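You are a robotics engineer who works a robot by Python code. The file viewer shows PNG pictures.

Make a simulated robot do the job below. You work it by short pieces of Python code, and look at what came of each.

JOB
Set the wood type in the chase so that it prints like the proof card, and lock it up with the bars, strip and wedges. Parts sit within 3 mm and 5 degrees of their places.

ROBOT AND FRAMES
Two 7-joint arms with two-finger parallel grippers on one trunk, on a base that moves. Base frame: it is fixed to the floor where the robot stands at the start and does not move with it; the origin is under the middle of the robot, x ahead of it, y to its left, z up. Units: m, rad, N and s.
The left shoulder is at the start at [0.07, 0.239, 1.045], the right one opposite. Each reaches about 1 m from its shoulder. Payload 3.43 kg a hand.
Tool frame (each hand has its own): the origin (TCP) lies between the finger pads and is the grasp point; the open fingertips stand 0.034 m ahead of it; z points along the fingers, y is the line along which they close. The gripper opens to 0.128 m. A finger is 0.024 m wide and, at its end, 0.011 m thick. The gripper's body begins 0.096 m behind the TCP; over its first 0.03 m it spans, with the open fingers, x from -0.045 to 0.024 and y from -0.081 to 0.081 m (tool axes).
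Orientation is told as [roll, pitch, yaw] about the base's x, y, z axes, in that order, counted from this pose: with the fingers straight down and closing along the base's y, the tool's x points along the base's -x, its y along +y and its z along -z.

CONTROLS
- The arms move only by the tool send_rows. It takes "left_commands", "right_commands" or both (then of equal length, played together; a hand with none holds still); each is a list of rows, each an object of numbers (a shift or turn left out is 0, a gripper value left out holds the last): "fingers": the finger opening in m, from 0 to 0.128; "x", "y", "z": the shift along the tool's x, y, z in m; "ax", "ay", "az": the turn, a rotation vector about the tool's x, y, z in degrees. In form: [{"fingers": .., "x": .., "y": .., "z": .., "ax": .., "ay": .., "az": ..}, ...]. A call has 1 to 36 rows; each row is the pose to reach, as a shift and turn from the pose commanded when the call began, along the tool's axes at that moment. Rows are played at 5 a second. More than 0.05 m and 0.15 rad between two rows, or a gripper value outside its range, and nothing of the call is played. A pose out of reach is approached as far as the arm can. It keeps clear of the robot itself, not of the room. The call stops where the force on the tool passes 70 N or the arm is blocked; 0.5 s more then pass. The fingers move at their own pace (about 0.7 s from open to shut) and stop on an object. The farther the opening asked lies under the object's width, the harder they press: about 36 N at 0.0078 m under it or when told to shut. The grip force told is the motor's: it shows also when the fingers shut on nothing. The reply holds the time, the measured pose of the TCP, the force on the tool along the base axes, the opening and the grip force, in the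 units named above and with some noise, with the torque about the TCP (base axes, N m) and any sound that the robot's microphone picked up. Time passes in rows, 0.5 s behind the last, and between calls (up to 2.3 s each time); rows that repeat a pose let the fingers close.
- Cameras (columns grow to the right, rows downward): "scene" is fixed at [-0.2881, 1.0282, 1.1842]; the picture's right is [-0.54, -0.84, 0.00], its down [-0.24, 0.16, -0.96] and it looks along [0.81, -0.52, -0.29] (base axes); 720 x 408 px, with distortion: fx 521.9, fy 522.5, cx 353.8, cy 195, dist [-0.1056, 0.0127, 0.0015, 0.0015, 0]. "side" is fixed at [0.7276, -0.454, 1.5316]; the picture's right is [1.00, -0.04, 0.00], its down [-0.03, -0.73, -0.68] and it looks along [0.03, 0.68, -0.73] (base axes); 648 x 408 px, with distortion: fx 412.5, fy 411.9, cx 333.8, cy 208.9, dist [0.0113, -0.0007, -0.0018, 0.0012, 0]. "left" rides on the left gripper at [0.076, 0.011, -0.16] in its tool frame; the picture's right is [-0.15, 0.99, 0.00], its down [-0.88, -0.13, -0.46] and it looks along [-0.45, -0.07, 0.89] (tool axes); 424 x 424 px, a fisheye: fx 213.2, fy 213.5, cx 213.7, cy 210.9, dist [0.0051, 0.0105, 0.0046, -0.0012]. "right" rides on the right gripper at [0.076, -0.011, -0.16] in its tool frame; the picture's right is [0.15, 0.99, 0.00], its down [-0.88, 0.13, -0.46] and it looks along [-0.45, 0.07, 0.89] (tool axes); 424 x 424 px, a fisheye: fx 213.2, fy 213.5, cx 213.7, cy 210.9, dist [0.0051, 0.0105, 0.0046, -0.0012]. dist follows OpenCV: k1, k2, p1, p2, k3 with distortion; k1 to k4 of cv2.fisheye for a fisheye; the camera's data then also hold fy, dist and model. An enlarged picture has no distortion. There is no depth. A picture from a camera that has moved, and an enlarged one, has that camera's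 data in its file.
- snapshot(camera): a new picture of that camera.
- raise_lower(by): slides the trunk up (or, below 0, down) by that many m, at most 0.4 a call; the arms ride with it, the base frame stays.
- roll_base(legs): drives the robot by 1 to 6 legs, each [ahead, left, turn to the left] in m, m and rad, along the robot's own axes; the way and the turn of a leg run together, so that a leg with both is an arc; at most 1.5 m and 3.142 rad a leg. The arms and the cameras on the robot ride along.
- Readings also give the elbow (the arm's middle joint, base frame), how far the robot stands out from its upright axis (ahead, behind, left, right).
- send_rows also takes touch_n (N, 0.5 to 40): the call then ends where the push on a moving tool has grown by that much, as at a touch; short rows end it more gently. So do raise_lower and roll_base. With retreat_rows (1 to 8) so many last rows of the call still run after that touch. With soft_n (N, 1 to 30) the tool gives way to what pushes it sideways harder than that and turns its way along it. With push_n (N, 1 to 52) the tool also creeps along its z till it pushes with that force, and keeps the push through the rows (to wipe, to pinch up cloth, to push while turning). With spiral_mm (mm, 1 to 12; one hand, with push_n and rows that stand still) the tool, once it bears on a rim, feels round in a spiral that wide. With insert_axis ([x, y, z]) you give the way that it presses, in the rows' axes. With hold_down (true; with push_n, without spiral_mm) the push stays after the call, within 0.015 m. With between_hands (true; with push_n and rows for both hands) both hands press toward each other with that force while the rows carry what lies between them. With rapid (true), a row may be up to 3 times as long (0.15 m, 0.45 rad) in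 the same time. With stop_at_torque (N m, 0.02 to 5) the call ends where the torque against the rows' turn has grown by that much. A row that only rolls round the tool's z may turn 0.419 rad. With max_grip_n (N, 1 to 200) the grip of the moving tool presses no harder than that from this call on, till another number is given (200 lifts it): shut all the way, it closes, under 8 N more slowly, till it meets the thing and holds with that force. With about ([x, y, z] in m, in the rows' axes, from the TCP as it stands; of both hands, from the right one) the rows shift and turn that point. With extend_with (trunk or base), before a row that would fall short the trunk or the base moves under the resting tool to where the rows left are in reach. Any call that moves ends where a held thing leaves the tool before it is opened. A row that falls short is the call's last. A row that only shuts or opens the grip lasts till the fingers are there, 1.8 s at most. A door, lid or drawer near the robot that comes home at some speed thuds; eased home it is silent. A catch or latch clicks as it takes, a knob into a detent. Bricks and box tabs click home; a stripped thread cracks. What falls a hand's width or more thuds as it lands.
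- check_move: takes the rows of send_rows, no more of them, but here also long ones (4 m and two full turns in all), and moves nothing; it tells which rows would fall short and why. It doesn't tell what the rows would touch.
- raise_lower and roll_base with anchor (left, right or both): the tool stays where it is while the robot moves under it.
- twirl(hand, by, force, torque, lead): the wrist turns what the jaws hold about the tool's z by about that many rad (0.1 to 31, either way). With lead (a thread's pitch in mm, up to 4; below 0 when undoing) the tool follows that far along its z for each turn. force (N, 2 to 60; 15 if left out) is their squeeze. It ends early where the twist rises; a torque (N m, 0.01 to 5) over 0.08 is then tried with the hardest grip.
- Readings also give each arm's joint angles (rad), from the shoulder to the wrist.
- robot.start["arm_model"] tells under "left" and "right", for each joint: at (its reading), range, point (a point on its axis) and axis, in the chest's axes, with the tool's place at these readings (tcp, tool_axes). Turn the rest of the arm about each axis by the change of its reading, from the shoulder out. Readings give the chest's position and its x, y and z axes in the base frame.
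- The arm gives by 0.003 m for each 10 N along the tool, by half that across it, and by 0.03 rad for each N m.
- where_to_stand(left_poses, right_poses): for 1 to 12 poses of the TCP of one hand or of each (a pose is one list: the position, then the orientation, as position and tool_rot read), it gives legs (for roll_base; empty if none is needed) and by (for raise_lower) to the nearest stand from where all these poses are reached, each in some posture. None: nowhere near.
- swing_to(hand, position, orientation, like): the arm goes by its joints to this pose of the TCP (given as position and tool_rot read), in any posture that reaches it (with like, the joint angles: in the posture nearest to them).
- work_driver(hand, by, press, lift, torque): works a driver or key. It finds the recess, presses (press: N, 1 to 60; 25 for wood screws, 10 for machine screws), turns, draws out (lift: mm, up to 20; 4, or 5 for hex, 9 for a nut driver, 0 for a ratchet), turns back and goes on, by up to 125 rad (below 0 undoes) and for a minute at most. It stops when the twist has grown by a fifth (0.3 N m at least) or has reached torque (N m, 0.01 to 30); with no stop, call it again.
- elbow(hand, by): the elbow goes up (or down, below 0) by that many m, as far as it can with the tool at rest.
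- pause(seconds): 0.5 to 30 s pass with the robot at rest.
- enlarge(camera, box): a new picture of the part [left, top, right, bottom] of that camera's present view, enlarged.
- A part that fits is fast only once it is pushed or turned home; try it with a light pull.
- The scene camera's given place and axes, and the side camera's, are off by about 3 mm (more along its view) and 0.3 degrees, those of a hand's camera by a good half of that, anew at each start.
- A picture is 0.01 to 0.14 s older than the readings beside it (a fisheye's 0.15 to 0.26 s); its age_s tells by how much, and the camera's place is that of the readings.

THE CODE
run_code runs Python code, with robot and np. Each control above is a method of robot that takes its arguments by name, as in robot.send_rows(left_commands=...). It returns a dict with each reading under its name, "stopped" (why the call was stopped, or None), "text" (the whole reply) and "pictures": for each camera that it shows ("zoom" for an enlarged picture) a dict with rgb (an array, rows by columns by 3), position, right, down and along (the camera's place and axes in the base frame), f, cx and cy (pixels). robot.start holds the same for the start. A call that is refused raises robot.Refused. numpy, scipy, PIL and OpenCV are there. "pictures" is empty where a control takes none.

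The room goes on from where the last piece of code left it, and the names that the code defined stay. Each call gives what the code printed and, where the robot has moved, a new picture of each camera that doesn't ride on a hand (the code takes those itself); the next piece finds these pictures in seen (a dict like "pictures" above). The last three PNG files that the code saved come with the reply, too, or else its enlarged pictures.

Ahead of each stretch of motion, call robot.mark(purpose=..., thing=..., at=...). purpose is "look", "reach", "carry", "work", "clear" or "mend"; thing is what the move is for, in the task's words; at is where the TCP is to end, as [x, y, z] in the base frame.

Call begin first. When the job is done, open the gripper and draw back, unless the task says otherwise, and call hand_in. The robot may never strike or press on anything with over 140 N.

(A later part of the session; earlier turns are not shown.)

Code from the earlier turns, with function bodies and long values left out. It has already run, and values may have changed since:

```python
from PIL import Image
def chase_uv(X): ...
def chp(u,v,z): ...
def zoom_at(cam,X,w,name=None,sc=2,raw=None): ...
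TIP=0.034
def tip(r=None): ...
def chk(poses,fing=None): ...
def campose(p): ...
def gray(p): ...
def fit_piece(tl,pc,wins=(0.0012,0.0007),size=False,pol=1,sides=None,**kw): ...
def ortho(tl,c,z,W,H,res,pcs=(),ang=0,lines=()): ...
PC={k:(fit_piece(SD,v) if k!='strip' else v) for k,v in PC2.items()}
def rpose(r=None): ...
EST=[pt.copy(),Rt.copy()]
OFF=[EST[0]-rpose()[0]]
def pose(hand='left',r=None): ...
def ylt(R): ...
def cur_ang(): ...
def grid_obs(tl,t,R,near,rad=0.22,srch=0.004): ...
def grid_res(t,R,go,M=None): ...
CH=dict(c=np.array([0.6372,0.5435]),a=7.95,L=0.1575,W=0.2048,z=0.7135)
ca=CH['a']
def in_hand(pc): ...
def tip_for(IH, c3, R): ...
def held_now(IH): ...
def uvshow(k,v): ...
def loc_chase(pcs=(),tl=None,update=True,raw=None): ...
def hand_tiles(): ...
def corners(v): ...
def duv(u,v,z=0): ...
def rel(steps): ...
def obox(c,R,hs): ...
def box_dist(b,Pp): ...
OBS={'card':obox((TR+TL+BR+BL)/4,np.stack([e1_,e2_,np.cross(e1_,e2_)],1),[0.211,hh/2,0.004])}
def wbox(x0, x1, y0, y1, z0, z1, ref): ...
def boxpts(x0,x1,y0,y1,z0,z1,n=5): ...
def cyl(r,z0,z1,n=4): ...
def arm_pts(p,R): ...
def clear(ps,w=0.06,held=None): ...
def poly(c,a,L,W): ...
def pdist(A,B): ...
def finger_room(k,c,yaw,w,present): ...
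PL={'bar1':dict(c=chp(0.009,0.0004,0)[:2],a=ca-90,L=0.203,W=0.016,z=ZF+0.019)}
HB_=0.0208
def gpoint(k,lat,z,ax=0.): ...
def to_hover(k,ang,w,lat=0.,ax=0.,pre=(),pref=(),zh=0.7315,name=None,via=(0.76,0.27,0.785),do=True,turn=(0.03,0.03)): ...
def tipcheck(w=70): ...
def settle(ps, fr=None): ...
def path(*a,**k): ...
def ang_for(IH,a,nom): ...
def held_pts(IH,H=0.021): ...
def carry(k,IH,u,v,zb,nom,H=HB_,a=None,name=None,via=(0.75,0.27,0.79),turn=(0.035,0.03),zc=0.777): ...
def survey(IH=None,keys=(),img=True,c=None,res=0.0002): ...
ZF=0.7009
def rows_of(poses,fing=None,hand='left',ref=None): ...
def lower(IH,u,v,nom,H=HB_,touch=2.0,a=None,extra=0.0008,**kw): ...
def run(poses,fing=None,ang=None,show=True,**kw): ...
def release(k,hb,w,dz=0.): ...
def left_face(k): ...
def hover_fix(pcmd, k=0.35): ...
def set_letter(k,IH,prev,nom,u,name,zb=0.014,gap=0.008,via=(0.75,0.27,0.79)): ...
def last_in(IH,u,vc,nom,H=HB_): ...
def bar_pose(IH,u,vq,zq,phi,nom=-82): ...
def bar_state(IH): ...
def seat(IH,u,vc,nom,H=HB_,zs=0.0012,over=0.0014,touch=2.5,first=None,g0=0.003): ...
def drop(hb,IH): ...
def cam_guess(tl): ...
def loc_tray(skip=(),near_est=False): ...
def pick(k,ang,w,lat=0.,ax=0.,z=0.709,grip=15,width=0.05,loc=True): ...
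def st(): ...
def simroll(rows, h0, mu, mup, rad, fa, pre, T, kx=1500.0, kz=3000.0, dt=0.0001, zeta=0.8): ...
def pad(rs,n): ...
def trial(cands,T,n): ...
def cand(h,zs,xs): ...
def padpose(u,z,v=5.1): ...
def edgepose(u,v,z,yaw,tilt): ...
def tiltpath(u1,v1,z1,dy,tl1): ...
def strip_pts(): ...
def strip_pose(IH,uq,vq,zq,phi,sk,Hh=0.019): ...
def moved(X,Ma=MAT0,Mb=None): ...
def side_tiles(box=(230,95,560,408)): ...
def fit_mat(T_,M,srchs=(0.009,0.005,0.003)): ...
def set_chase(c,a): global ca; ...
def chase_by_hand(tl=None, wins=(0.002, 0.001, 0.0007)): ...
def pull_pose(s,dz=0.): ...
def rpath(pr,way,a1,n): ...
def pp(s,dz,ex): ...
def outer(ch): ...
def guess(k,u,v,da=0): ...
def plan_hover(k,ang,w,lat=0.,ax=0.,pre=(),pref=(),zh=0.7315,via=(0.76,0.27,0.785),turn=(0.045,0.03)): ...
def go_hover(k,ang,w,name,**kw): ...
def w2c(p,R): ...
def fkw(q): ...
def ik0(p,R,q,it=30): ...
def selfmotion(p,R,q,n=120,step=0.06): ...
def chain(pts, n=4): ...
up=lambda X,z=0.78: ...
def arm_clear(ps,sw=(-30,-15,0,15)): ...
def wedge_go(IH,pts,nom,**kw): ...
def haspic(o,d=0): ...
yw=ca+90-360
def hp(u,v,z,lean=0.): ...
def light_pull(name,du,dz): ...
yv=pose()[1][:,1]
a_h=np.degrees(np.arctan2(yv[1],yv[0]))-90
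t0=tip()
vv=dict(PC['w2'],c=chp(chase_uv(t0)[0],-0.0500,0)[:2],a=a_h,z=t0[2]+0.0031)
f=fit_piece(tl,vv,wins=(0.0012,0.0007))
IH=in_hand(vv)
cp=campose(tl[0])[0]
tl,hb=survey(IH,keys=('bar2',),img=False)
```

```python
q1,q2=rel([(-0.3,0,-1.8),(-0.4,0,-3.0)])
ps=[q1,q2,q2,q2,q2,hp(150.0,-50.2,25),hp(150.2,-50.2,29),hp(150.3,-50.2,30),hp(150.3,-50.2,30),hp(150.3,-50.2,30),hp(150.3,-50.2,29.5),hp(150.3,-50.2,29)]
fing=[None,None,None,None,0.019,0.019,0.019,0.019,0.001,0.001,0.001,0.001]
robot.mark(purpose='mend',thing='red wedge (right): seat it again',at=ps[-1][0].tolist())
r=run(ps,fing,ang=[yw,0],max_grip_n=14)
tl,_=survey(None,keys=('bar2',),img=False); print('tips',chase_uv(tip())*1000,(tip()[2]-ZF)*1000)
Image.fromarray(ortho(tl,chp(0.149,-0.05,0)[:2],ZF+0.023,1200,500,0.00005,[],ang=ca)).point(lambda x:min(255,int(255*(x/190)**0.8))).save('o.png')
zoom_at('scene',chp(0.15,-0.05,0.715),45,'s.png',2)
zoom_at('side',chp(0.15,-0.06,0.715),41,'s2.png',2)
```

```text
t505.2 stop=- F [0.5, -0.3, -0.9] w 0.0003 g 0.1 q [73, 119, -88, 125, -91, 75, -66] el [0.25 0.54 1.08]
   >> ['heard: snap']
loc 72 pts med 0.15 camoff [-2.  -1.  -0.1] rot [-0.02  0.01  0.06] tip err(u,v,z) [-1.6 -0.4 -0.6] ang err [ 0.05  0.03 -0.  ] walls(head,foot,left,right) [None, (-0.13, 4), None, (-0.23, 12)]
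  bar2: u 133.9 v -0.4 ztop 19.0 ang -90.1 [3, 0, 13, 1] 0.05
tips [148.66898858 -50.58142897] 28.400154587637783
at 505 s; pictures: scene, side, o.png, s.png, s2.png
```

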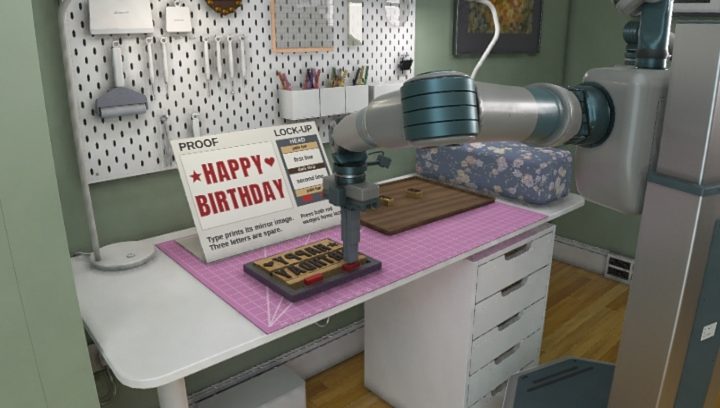

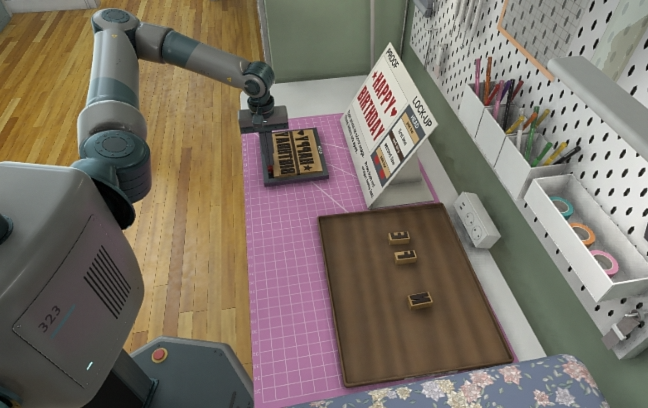

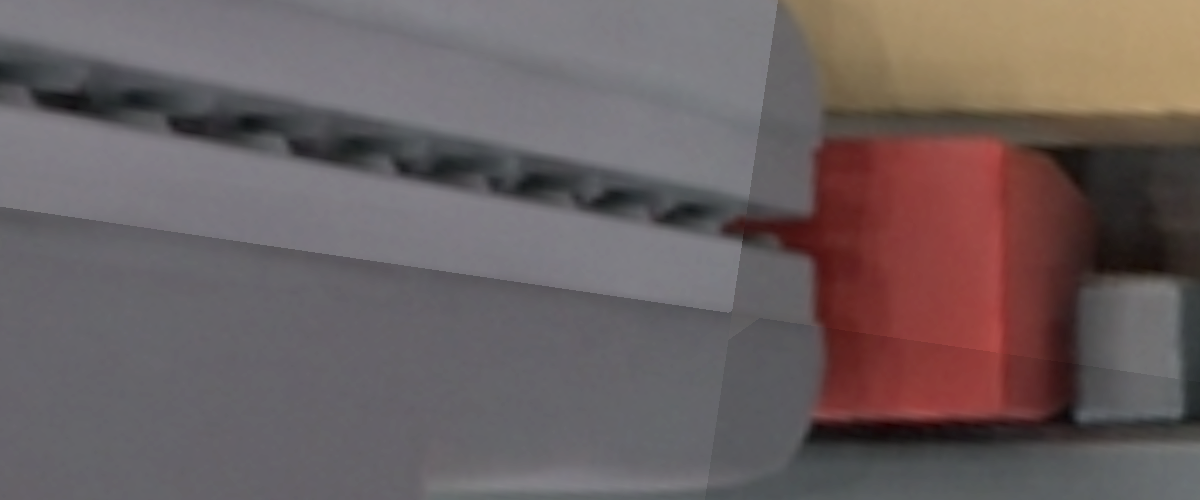

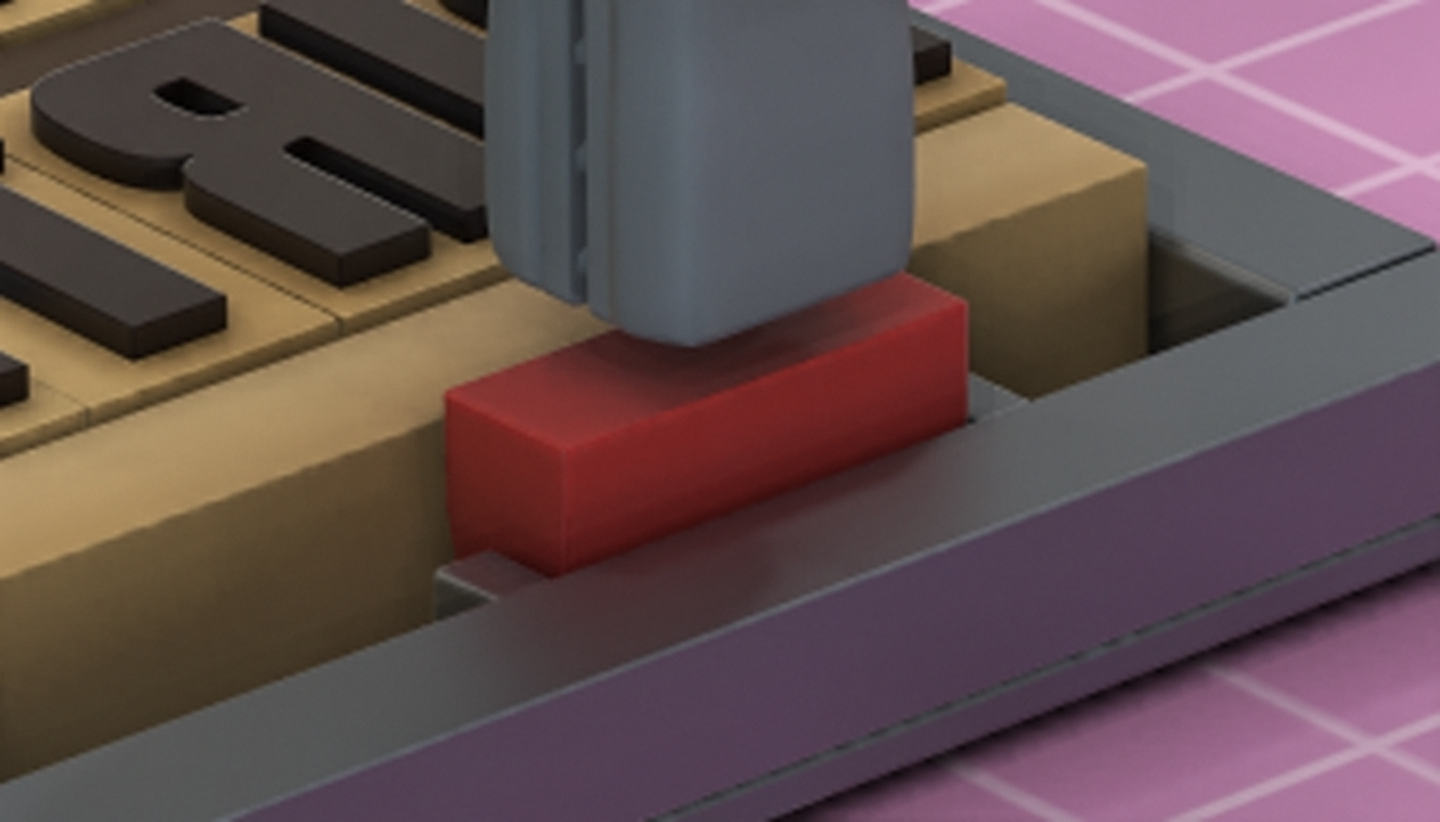

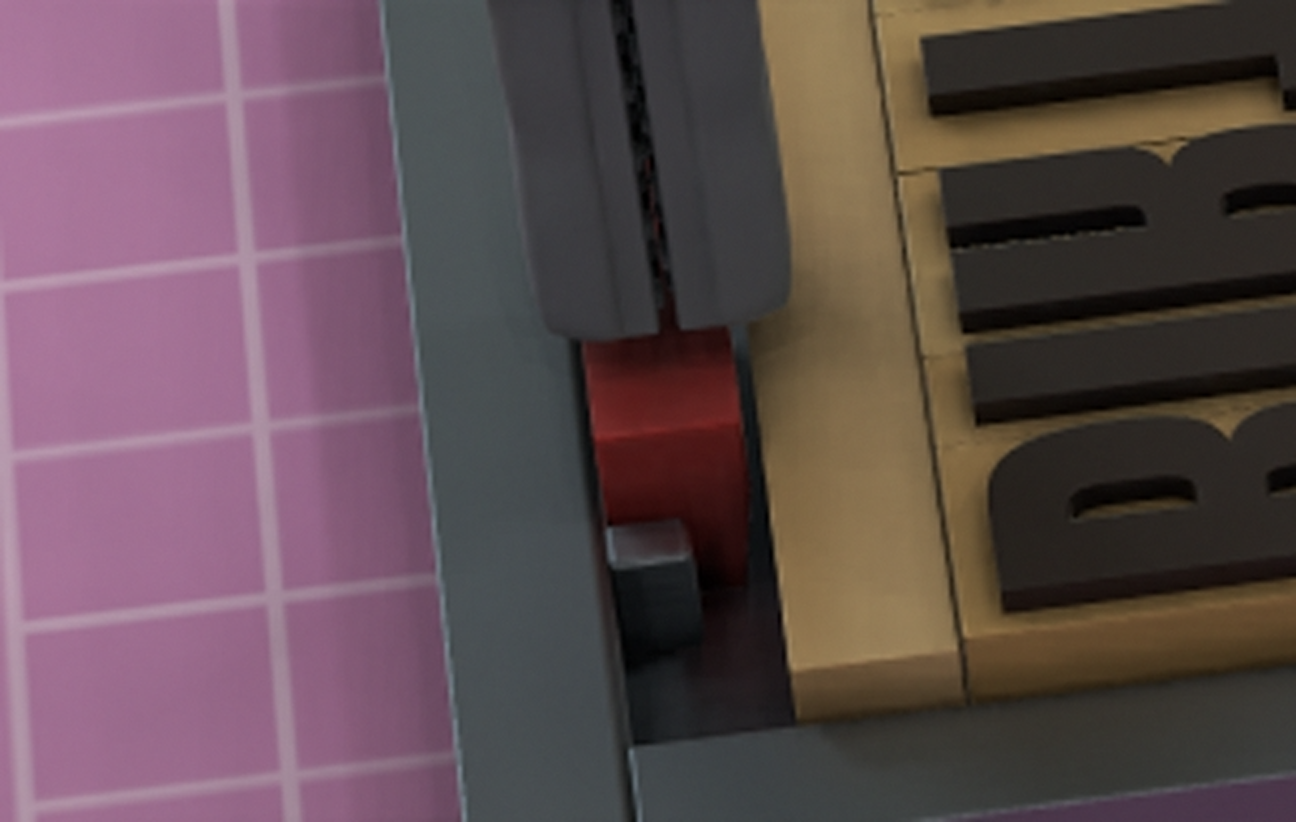

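```python
q=hp(150.0,-50.2,25.5)
robot.mark(purpose='work',thing='red wedge (right): press home',at=hp(150.0,-50.2,22.5)[0].tolist())
r=run([q]*6,ang=[yw,0],push_n=28)
p,R=rpose(); EST[0]=p+OFF[0]; EST[1]=R
tl,_=survey(None,keys=(),img=False); print('tips',chase_uv(tip())*1000,(tip()[2]-ZF)*1000)
zoom_at('scene',chp(0.15,-0.05,0.715),45,'s.png',2)
EST[0]=EST[0]-[0,0,0.009]
ps=[hp(150.3,-50,21),hp(150.3,-50,26),hp(150.3,-50,27.5),hp(150.3,-50,27.5),hp(150.3,-50,26.5),hp(150.3,-50,24),hp(150.3,-50,22.5),hp(150.3,-50,22.0),hp(150.3,-50,22.0)]
robot.mark(purpose='reach',thing='red wedge (right): try it with a light pull',at=ps[-1][0].tolist())
r=run(ps,[None,None,None]+[0.019]*6,ang=[yw,0])
tl,_=survey(None,keys=(),img=False); print('tips',chase_uv(tip())*1000,(tip()[2]-ZF)*1000)
w2f=fit_piece(tl,dict(PC['w2'],c=chp(0.1505,-0.05,0)[:2],a=ca+90,z=ZF+0.0224),wins=(0.002,0.001)); uvshow('w2',w2f)
yv=pose()[1][:,1]; print('hand heading',np.degrees(np.arctan2(yv[1],yv[0]))-90-ca+360)
Image.fromarray(ortho(tl,chp(0.149,-0.05,0)[:2],ZF+0.0224,1200,600,0.00005,[w2f],ang=ca)).point(lambda x:min(255,int(255*(x/190)**0.8))).save('o.png')
zoom_at('side',chp(0.15,-0.06,0.715),41,'s2.png',2)
```

```text
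t506.5 stop=- F [-0.22, 1.78, 23.82] w 0.0003 g 0.0 q [73, 119, -89, 125, -91, 73, -66] el [0.26 0.53 1.09]
loc 72 pts med 0.15 camoff [-2.2 -2.3 -0.2] rot [-0.07  0.03  0.09] tip err(u,v,z) [ 0.6 -0.1 -0.5] ang err [0.   0.01 0.11] walls(head,foot,left,right) [None, (-0.14, 4), None, (0.56, 12)]
tips [149.52569219 -50.65991428] 22.79808124914695
t508.6 stop=- F [-0.1, -0.2, 0.1] w 0.0193 g 0.0 q [72, 119, -89, 124, -90, 73, -67] el [0.26 0.54 1.09]
loc 63 pts med 0.17 camoff [-2.5 -2.7 -0.6] rot [-0.1   0.05  0.1 ] tip err(u,v,z) [ 1.   0.7 -1.6] ang err [-0.55  0.36  0.  ] walls(head,foot,left,right) [None, (-0.15, 13), None, (-0.25, 12)]
tips [151.3365172  -49.26450845] 20.360341150257312
w2: u 150.5 v -50.1 ztop 22.4 ang 90.2 [2, 2, 7, 4] 0.06
hand heading 89.99842840672068
at 509 s; pictures: scene, side, s.png, o.png, s2.png
```

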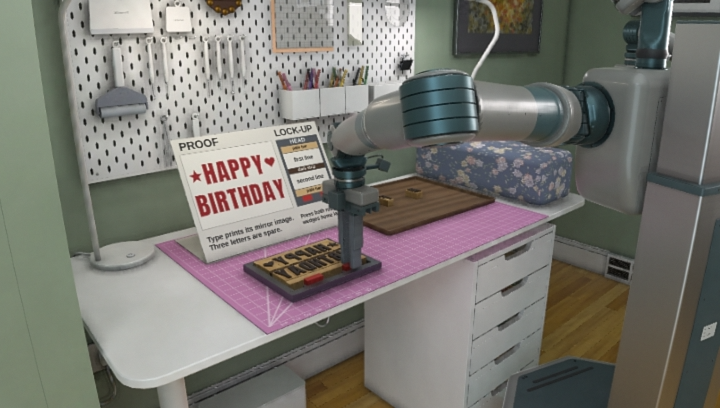

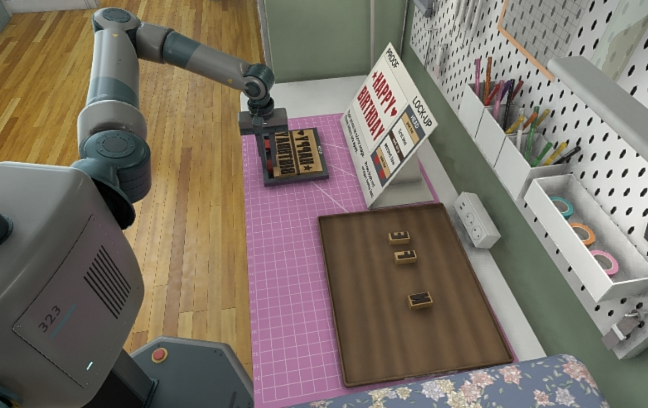

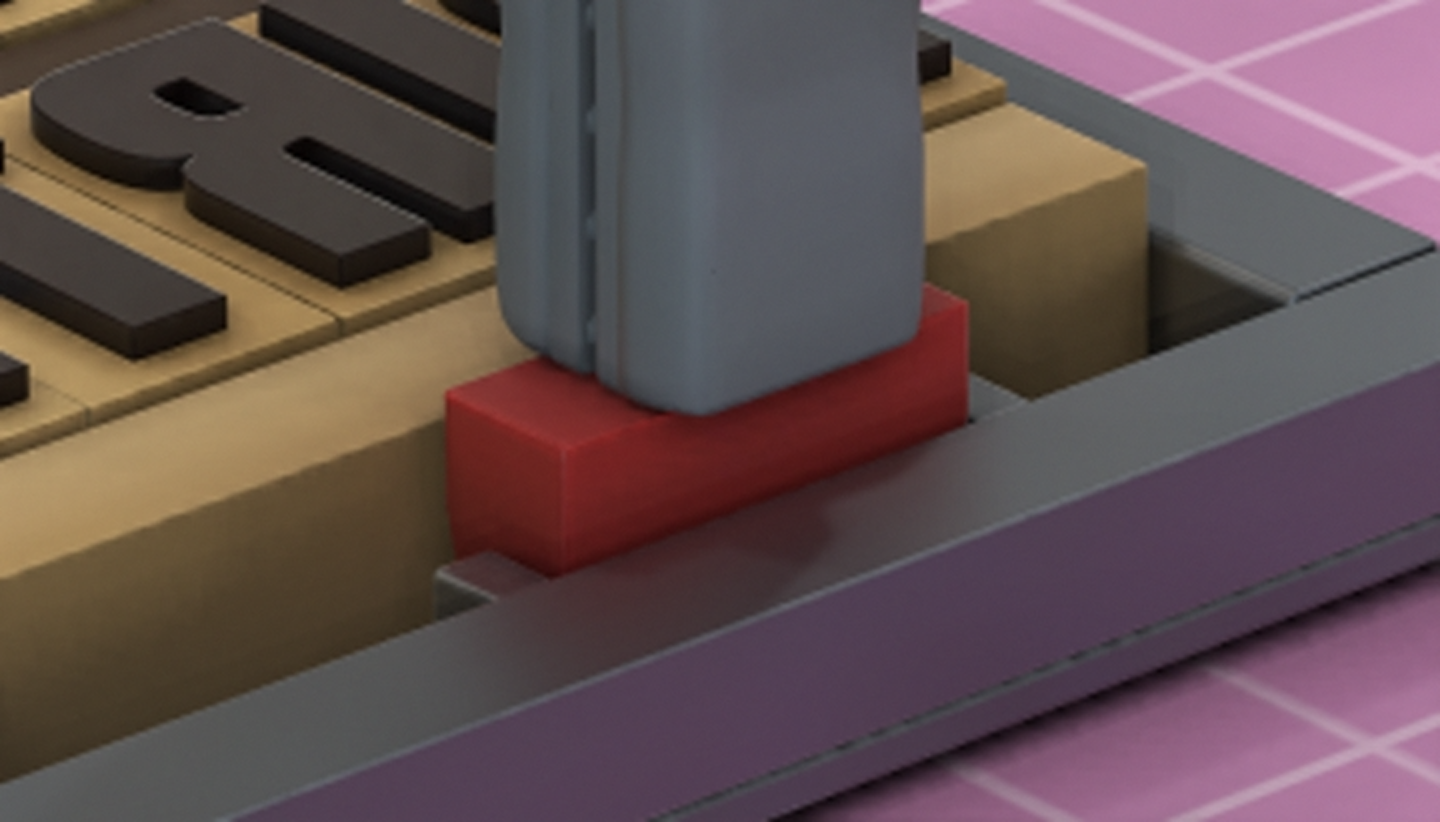

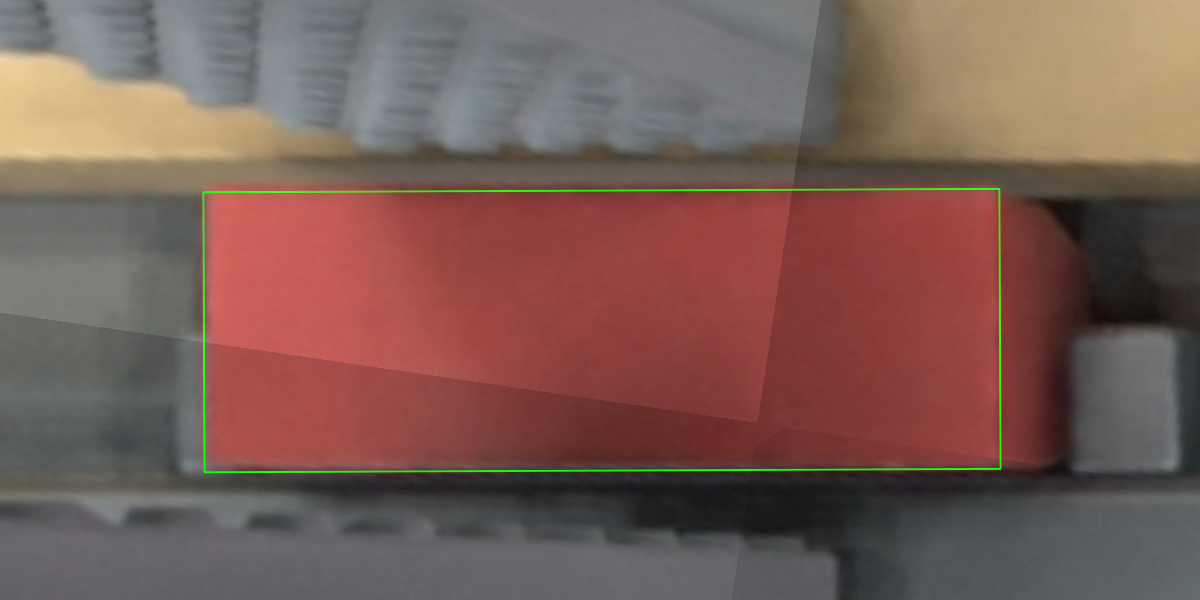

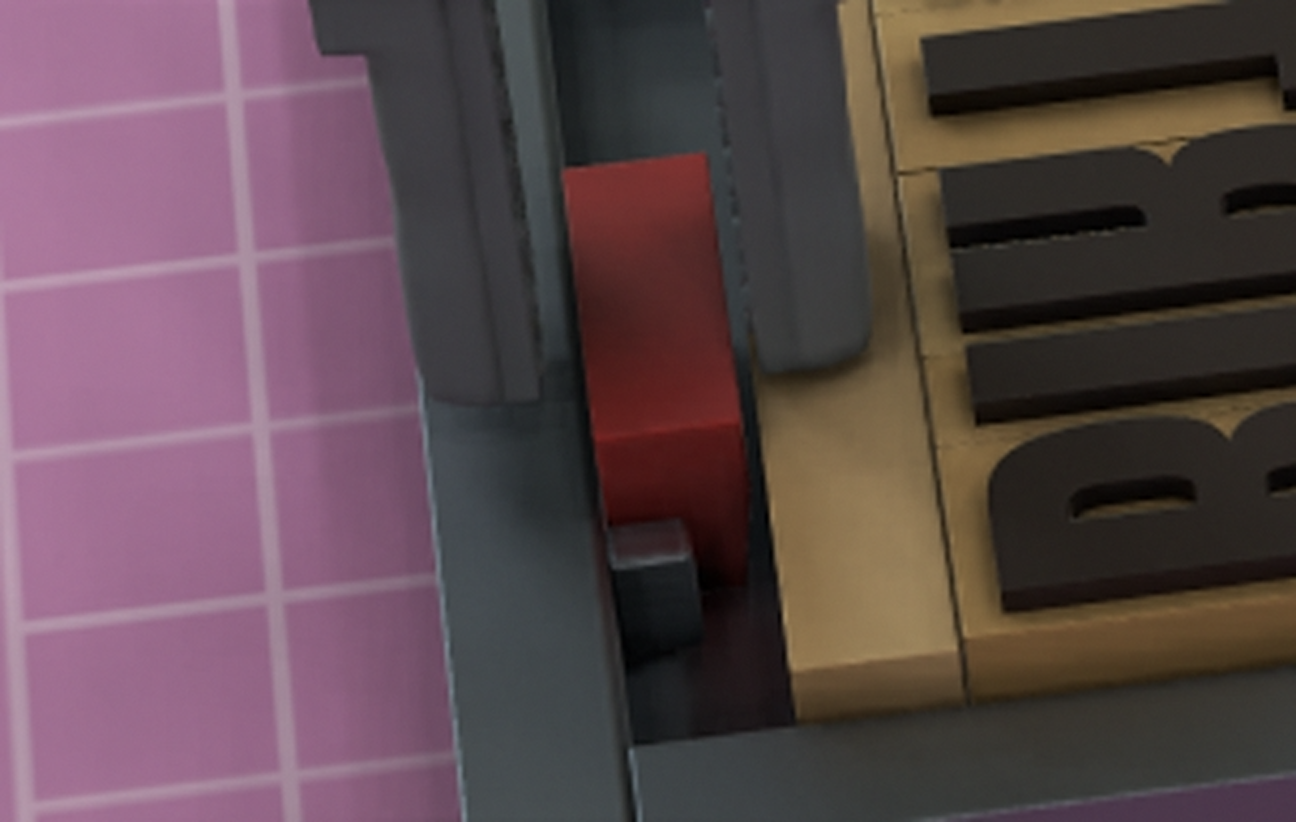

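```python
q=rel([(-0.8,0,0)])[0]
robot.mark(purpose='work',thing='red wedge (right): try it with a light pull',at=(q[0]+[0,0,0.0013]).tolist())
r=run([q,q,q],[None,None,0.0],max_grip_n=10)
if r['left_finger_force']<4: r=run([q],0.0,max_grip_n=10)
popped='pop' in r['text']
F0=np.array(r.get('left_mean force',r['left_wrist_force'])); z0=r['left_position'][2]
if not popped:
    r=run(rel([(0,0,0.5),(0,0,1.0),(0,0,1.3),(0,0,1.3),(0,0,1.3)]),touch_n=4.0)
    print('pull',np.array(r.get('left_mean force',r['left_wrist_force']))-F0,'rose',(r['left_position'][2]-z0)*1000,'w',r['left_grip_width'])
zoom_at('scene',chp(0.15,-0.05,0.715),45,'s.png',2)
```

```text
t509.9 stop=- F [-0.21, 0.18, -0.08] w 0.0135 g 9.5 q [72, 119, -89, 124, -90, 74, -67] el [0.26 0.54 1.08]
t511.1 stop=- F [0.64, -0.98, -2.97] w 0.0134 g 9.6 q [72, 119, -89, 124, -90, 73, -67] el [0.26 0.54 1.09]
pull [ 0.85 -1.16 -2.89] rose 0.0 w 0.0134
at 511 s; pictures: scene, side, s.png
```

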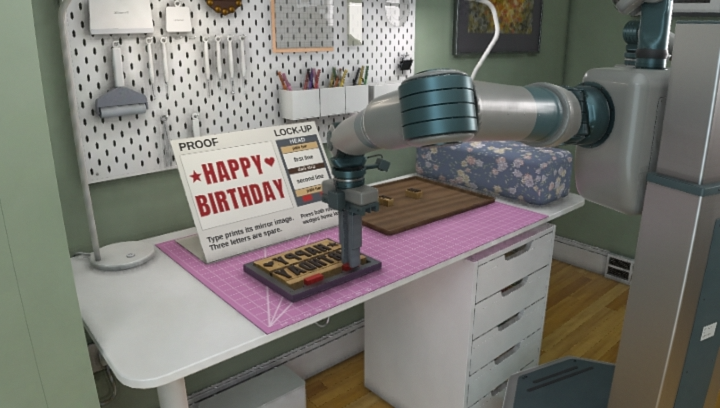

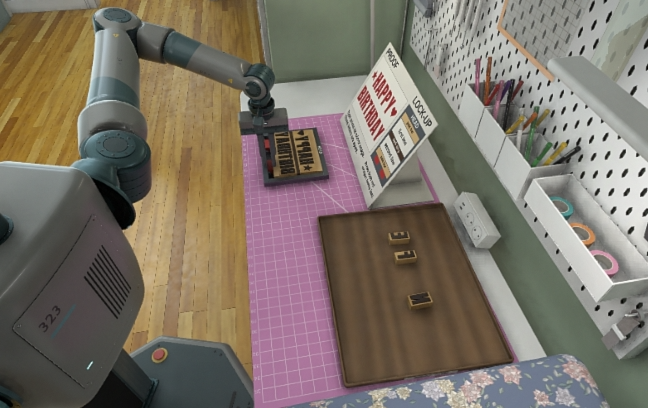

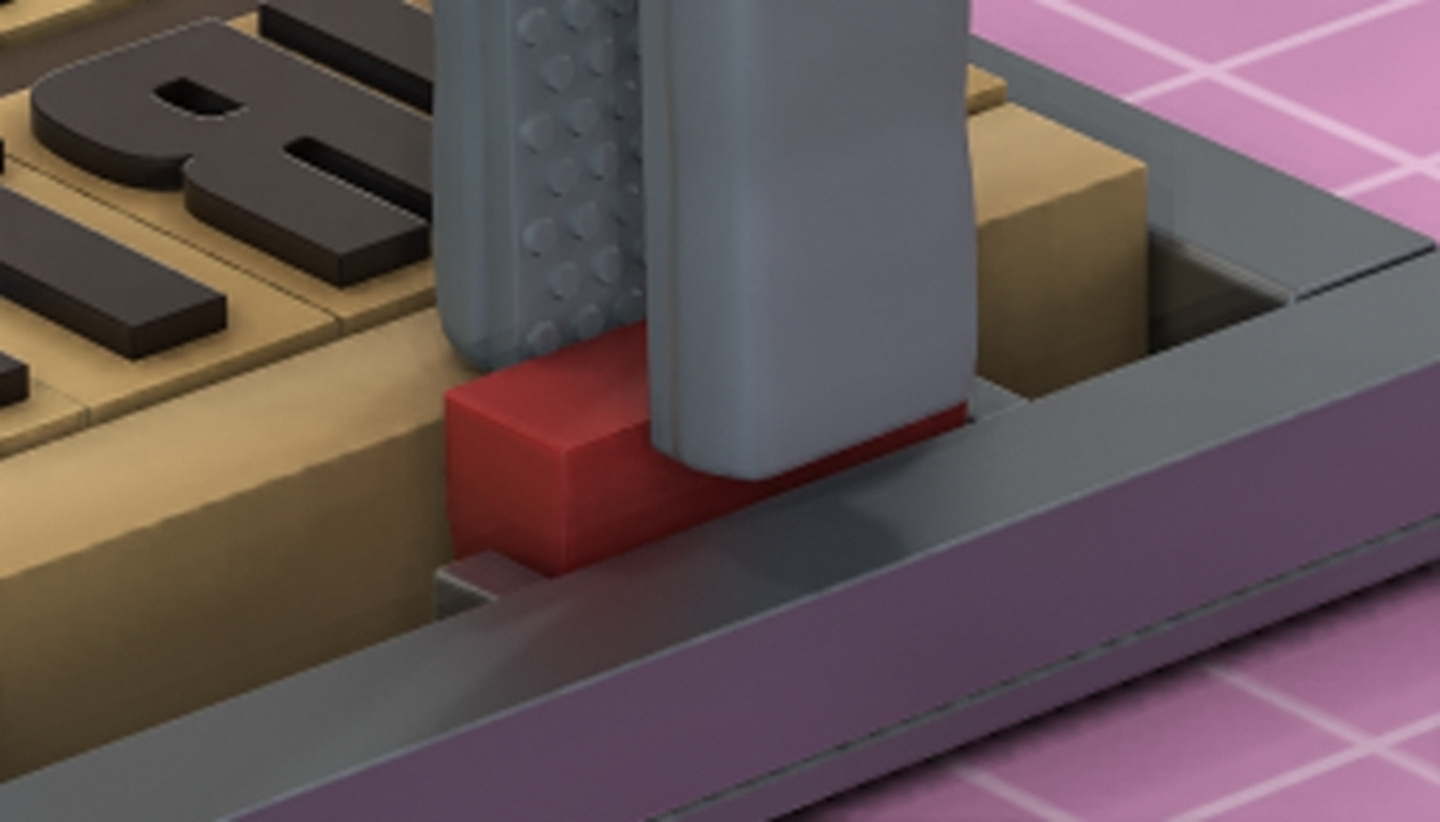

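```python
p,R=pose(); pre=[(p-[0,0,0.0008],R)]*3; pref=[None,None,0.019]
P0=pose(); EST[0],EST[1]=pre[-1]
t0=tip(); g=chp(0.24,0.0,ZF+0.16)
ps,fr=path([np.r_[t0[:2],0.79],g],[yw,0],rad=0.04,turn=(0.045,0.03))
EST[0],EST[1]=P0
hi=[i for i,(p,R) in enumerate(ps) if (p+R[:,2]*TIP)[2]>ZF+0.055][0]
fing=pref+[None if i<hi+2 else 0.128 for i in range(len(ps))]; allp=pre+ps
print(len(allp),hi,fing[-1],clear(ps,0.128))
t=chk(allp,fing); assert t.startswith('every row') and fing[-1]==0.128
robot.mark(purpose='clear',thing='locked chase',at=allp[-1][0].tolist())
r=run(allp,fing,ang=[yw,0],max_grip_n=200)
zoom_at('scene',chp(0.08,0,0.715),150,'s.png',2)
zoom_at('side',chp(0.08,0,0.715),100,'s2.png',2)
```

```text
12 1 0.128 ({}, np.float64(0.425))
12 rows: every row is in reach
t513.9 stop=- F [-0.3, 0.1, -0.2] w 0.1277 g 0.1 q [76, 136, -72, 124, -77, 90, -82] el [0.14 0.49 1.12]
at 514 s; pictures: scene, side, s.png, s2.png
```

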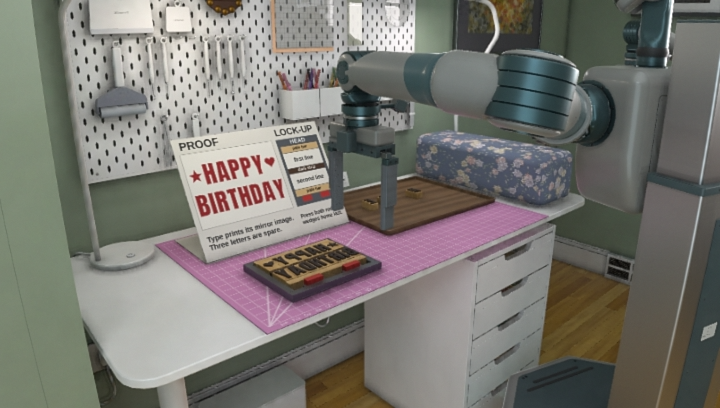

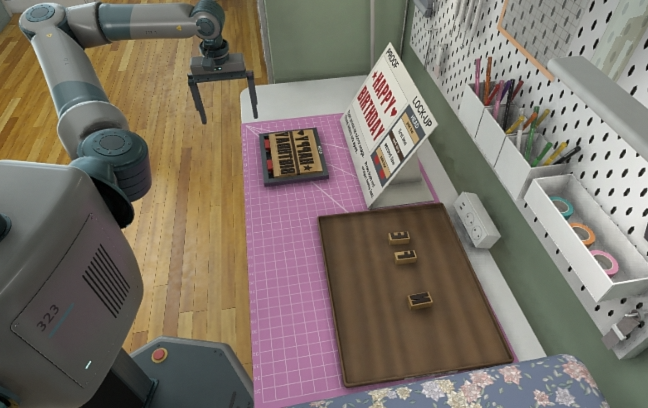

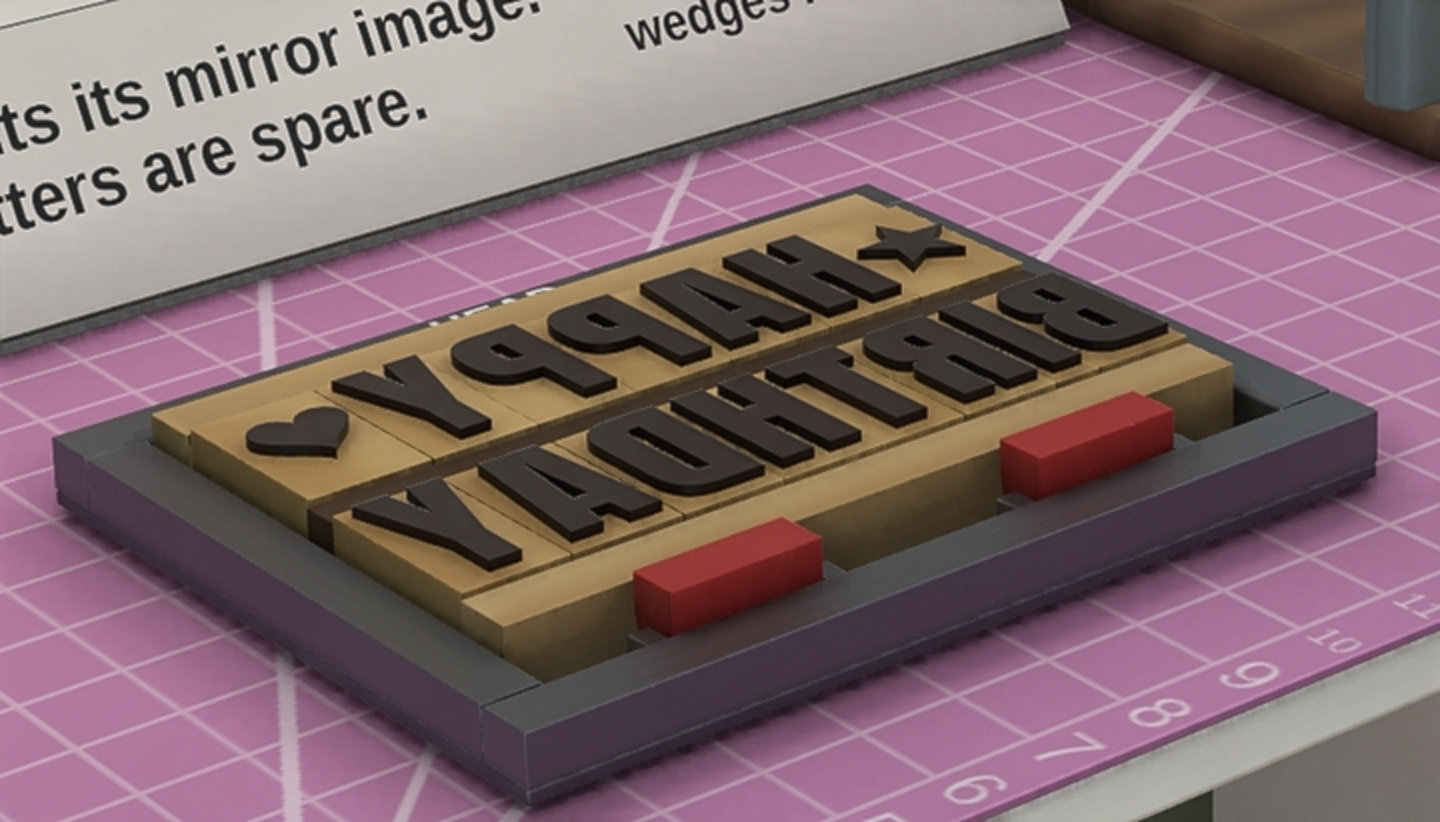

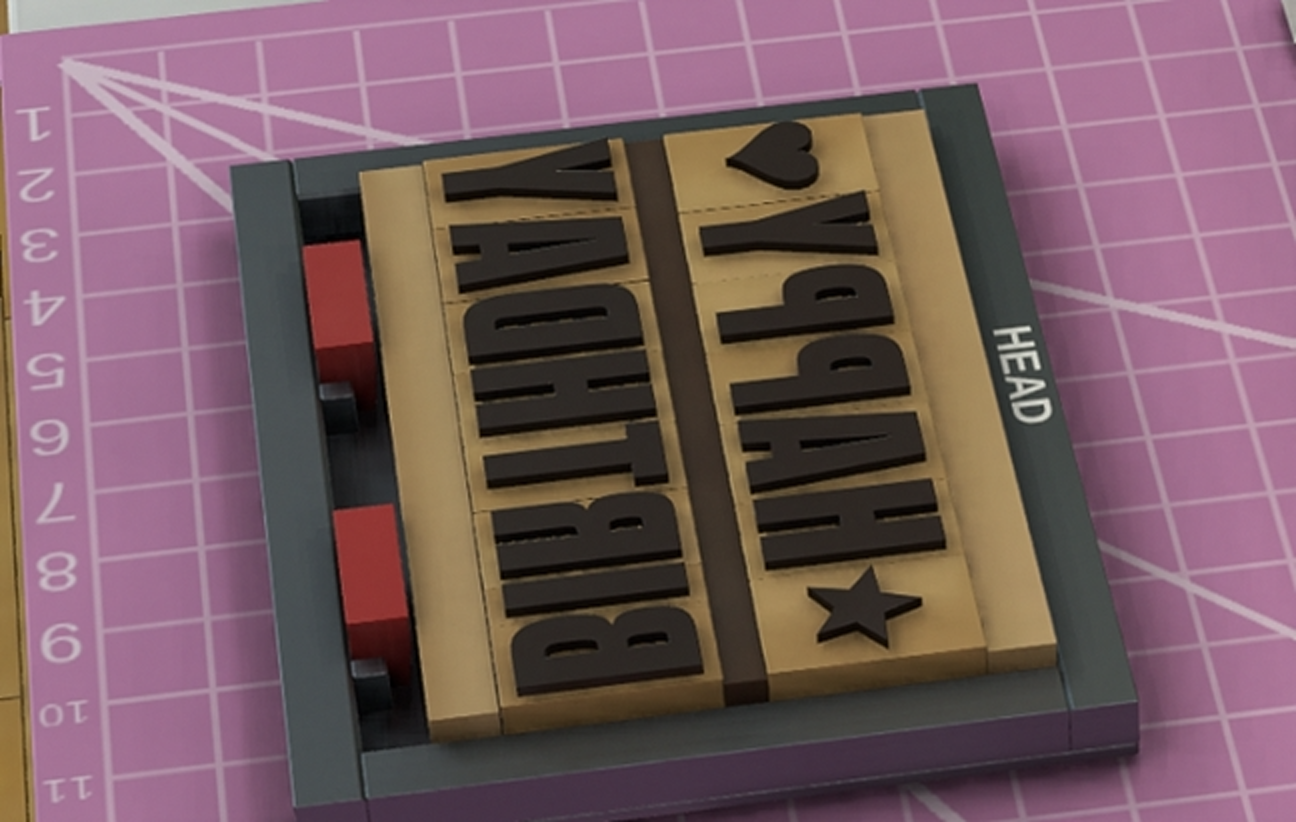

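```python
try:
    tl=loc_chase(update=False)
    im=ortho(tl,CH['c'],ZF+HB_+0.0015,1250,1000,0.0002,[],ang=ca); Image.fromarray(np.ascontiguousarray(im[:,::-1])).save('o.png')
    for k in('w1','w2'): PL[k]=dict(PC[k],c=chp(0.1505,0.05 if k=='w1' else -0.05,0)[:2],a=ca+90,z=ZF+0.0224)
    for k in PL: uvshow(k,fit_piece(tl,PL[k],wins=(0.001,0.0007)))
except Exception as e: print('ERR',e)
zoom_at('scene',OBS['card'][0]+np.array([0,0.02,0]),190,'card.png',2)
# scene now against the start
a=robot.start['pictures']['side']['rgb']; b=robot.snapshot(camera='side')['pictures']['side']['rgb']
Image.fromarray(np.vstack([a,b])).resize((1296,1632)).save('s.png')
```

```text
loc 50 pts med 0.11 camoff [-1.2 -3.8 -1.8] rot [ 0.1  -0.12 -0.02] tip err(u,v,z) [-2.3 -0.4 -2.3] ang err [ 0.11 -0.46 -0.03] walls(head,foot,left,right) [(0.03, 1), (-0.34, 12), (-0.09, 4), (0.1, 13)]
bar1: u 7.8 v -0.5 ztop 19.0 ang -90.0 [3, 0, 36, 0] 0.01
star: u 40.9 v -85.9 ztop 20.8 ang 0.0 [0, 6, 0, 9] 0.07
H2: u 40.9 v -55.0 ztop 20.8 ang -0.1 [0, 5, 0, 0] 0.01
A2: u 40.9 v -27.9 ztop 20.8 ang 0.1 [0, 5, 0, 6] 0.03
P1: u 40.9 v -1.1 ztop 20.8 ang 0.1 [0, 5, 6, 0] 0.05
P2: u 40.9 v 24.4 ztop 20.8 ang -0.1 [1, 5, 0, 2] 0.06
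Y1: u 40.9 v 54.4 ztop 20.8 ang -0.1 [0, 4, 0, 7] 0.02
heart: u 41.3 v 84.5 ztop 20.8 ang 0.4 [2, 0, 0, 3] 0.01
strip: u 71.1 v -0.7 ztop 19.0 ang -89.9 0 0.11
B: u 100.8 v -88.4 ztop 20.8 ang 0.1 [5, 5, 0, 9] 0.1
I: u 100.9 v -68.0 ztop 20.8 ang 0.1 [2, 2, 0, 1] 0.07
R: u 100.8 v -48.8 ztop 20.8 ang -0.4 [4, 5, 9, 0] 0.11
T: u 100.7 v -22.4 ztop 20.8 ang -0.1 [4, 4, 0, 9] 0.04
H1: u 100.8 v 2.4 ztop 20.8 ang 0.1 [5, 5, 1, 0] 0.09
D: u 100.7 v 30.2 ztop 20.8 ang 0.0 [3, 5, 0, 9] 0.05
A1: u 100.6 v 58.3 ztop 20.8 ang 0.0 [1, 5, 0, 4] 0.03
Y2: u 100.5 v 86.5 ztop 20.8 ang 0.1 [2, 5, 6, 0] 0.02
bar2: u 133.9 v -0.4 ztop 19.0 ang -90.1 [3, 3, 40, 26] 0.05
w1: u 150.5 v 49.7 ztop 22.4 ang 90.4 [2, 2, 7, 7] 0.09
w2: u 150.6 v -49.9 ztop 22.4 ang 90.3 [2, 2, 7, 7] 0.11
at 514 s; pictures: o.png, card.png, s.png
```

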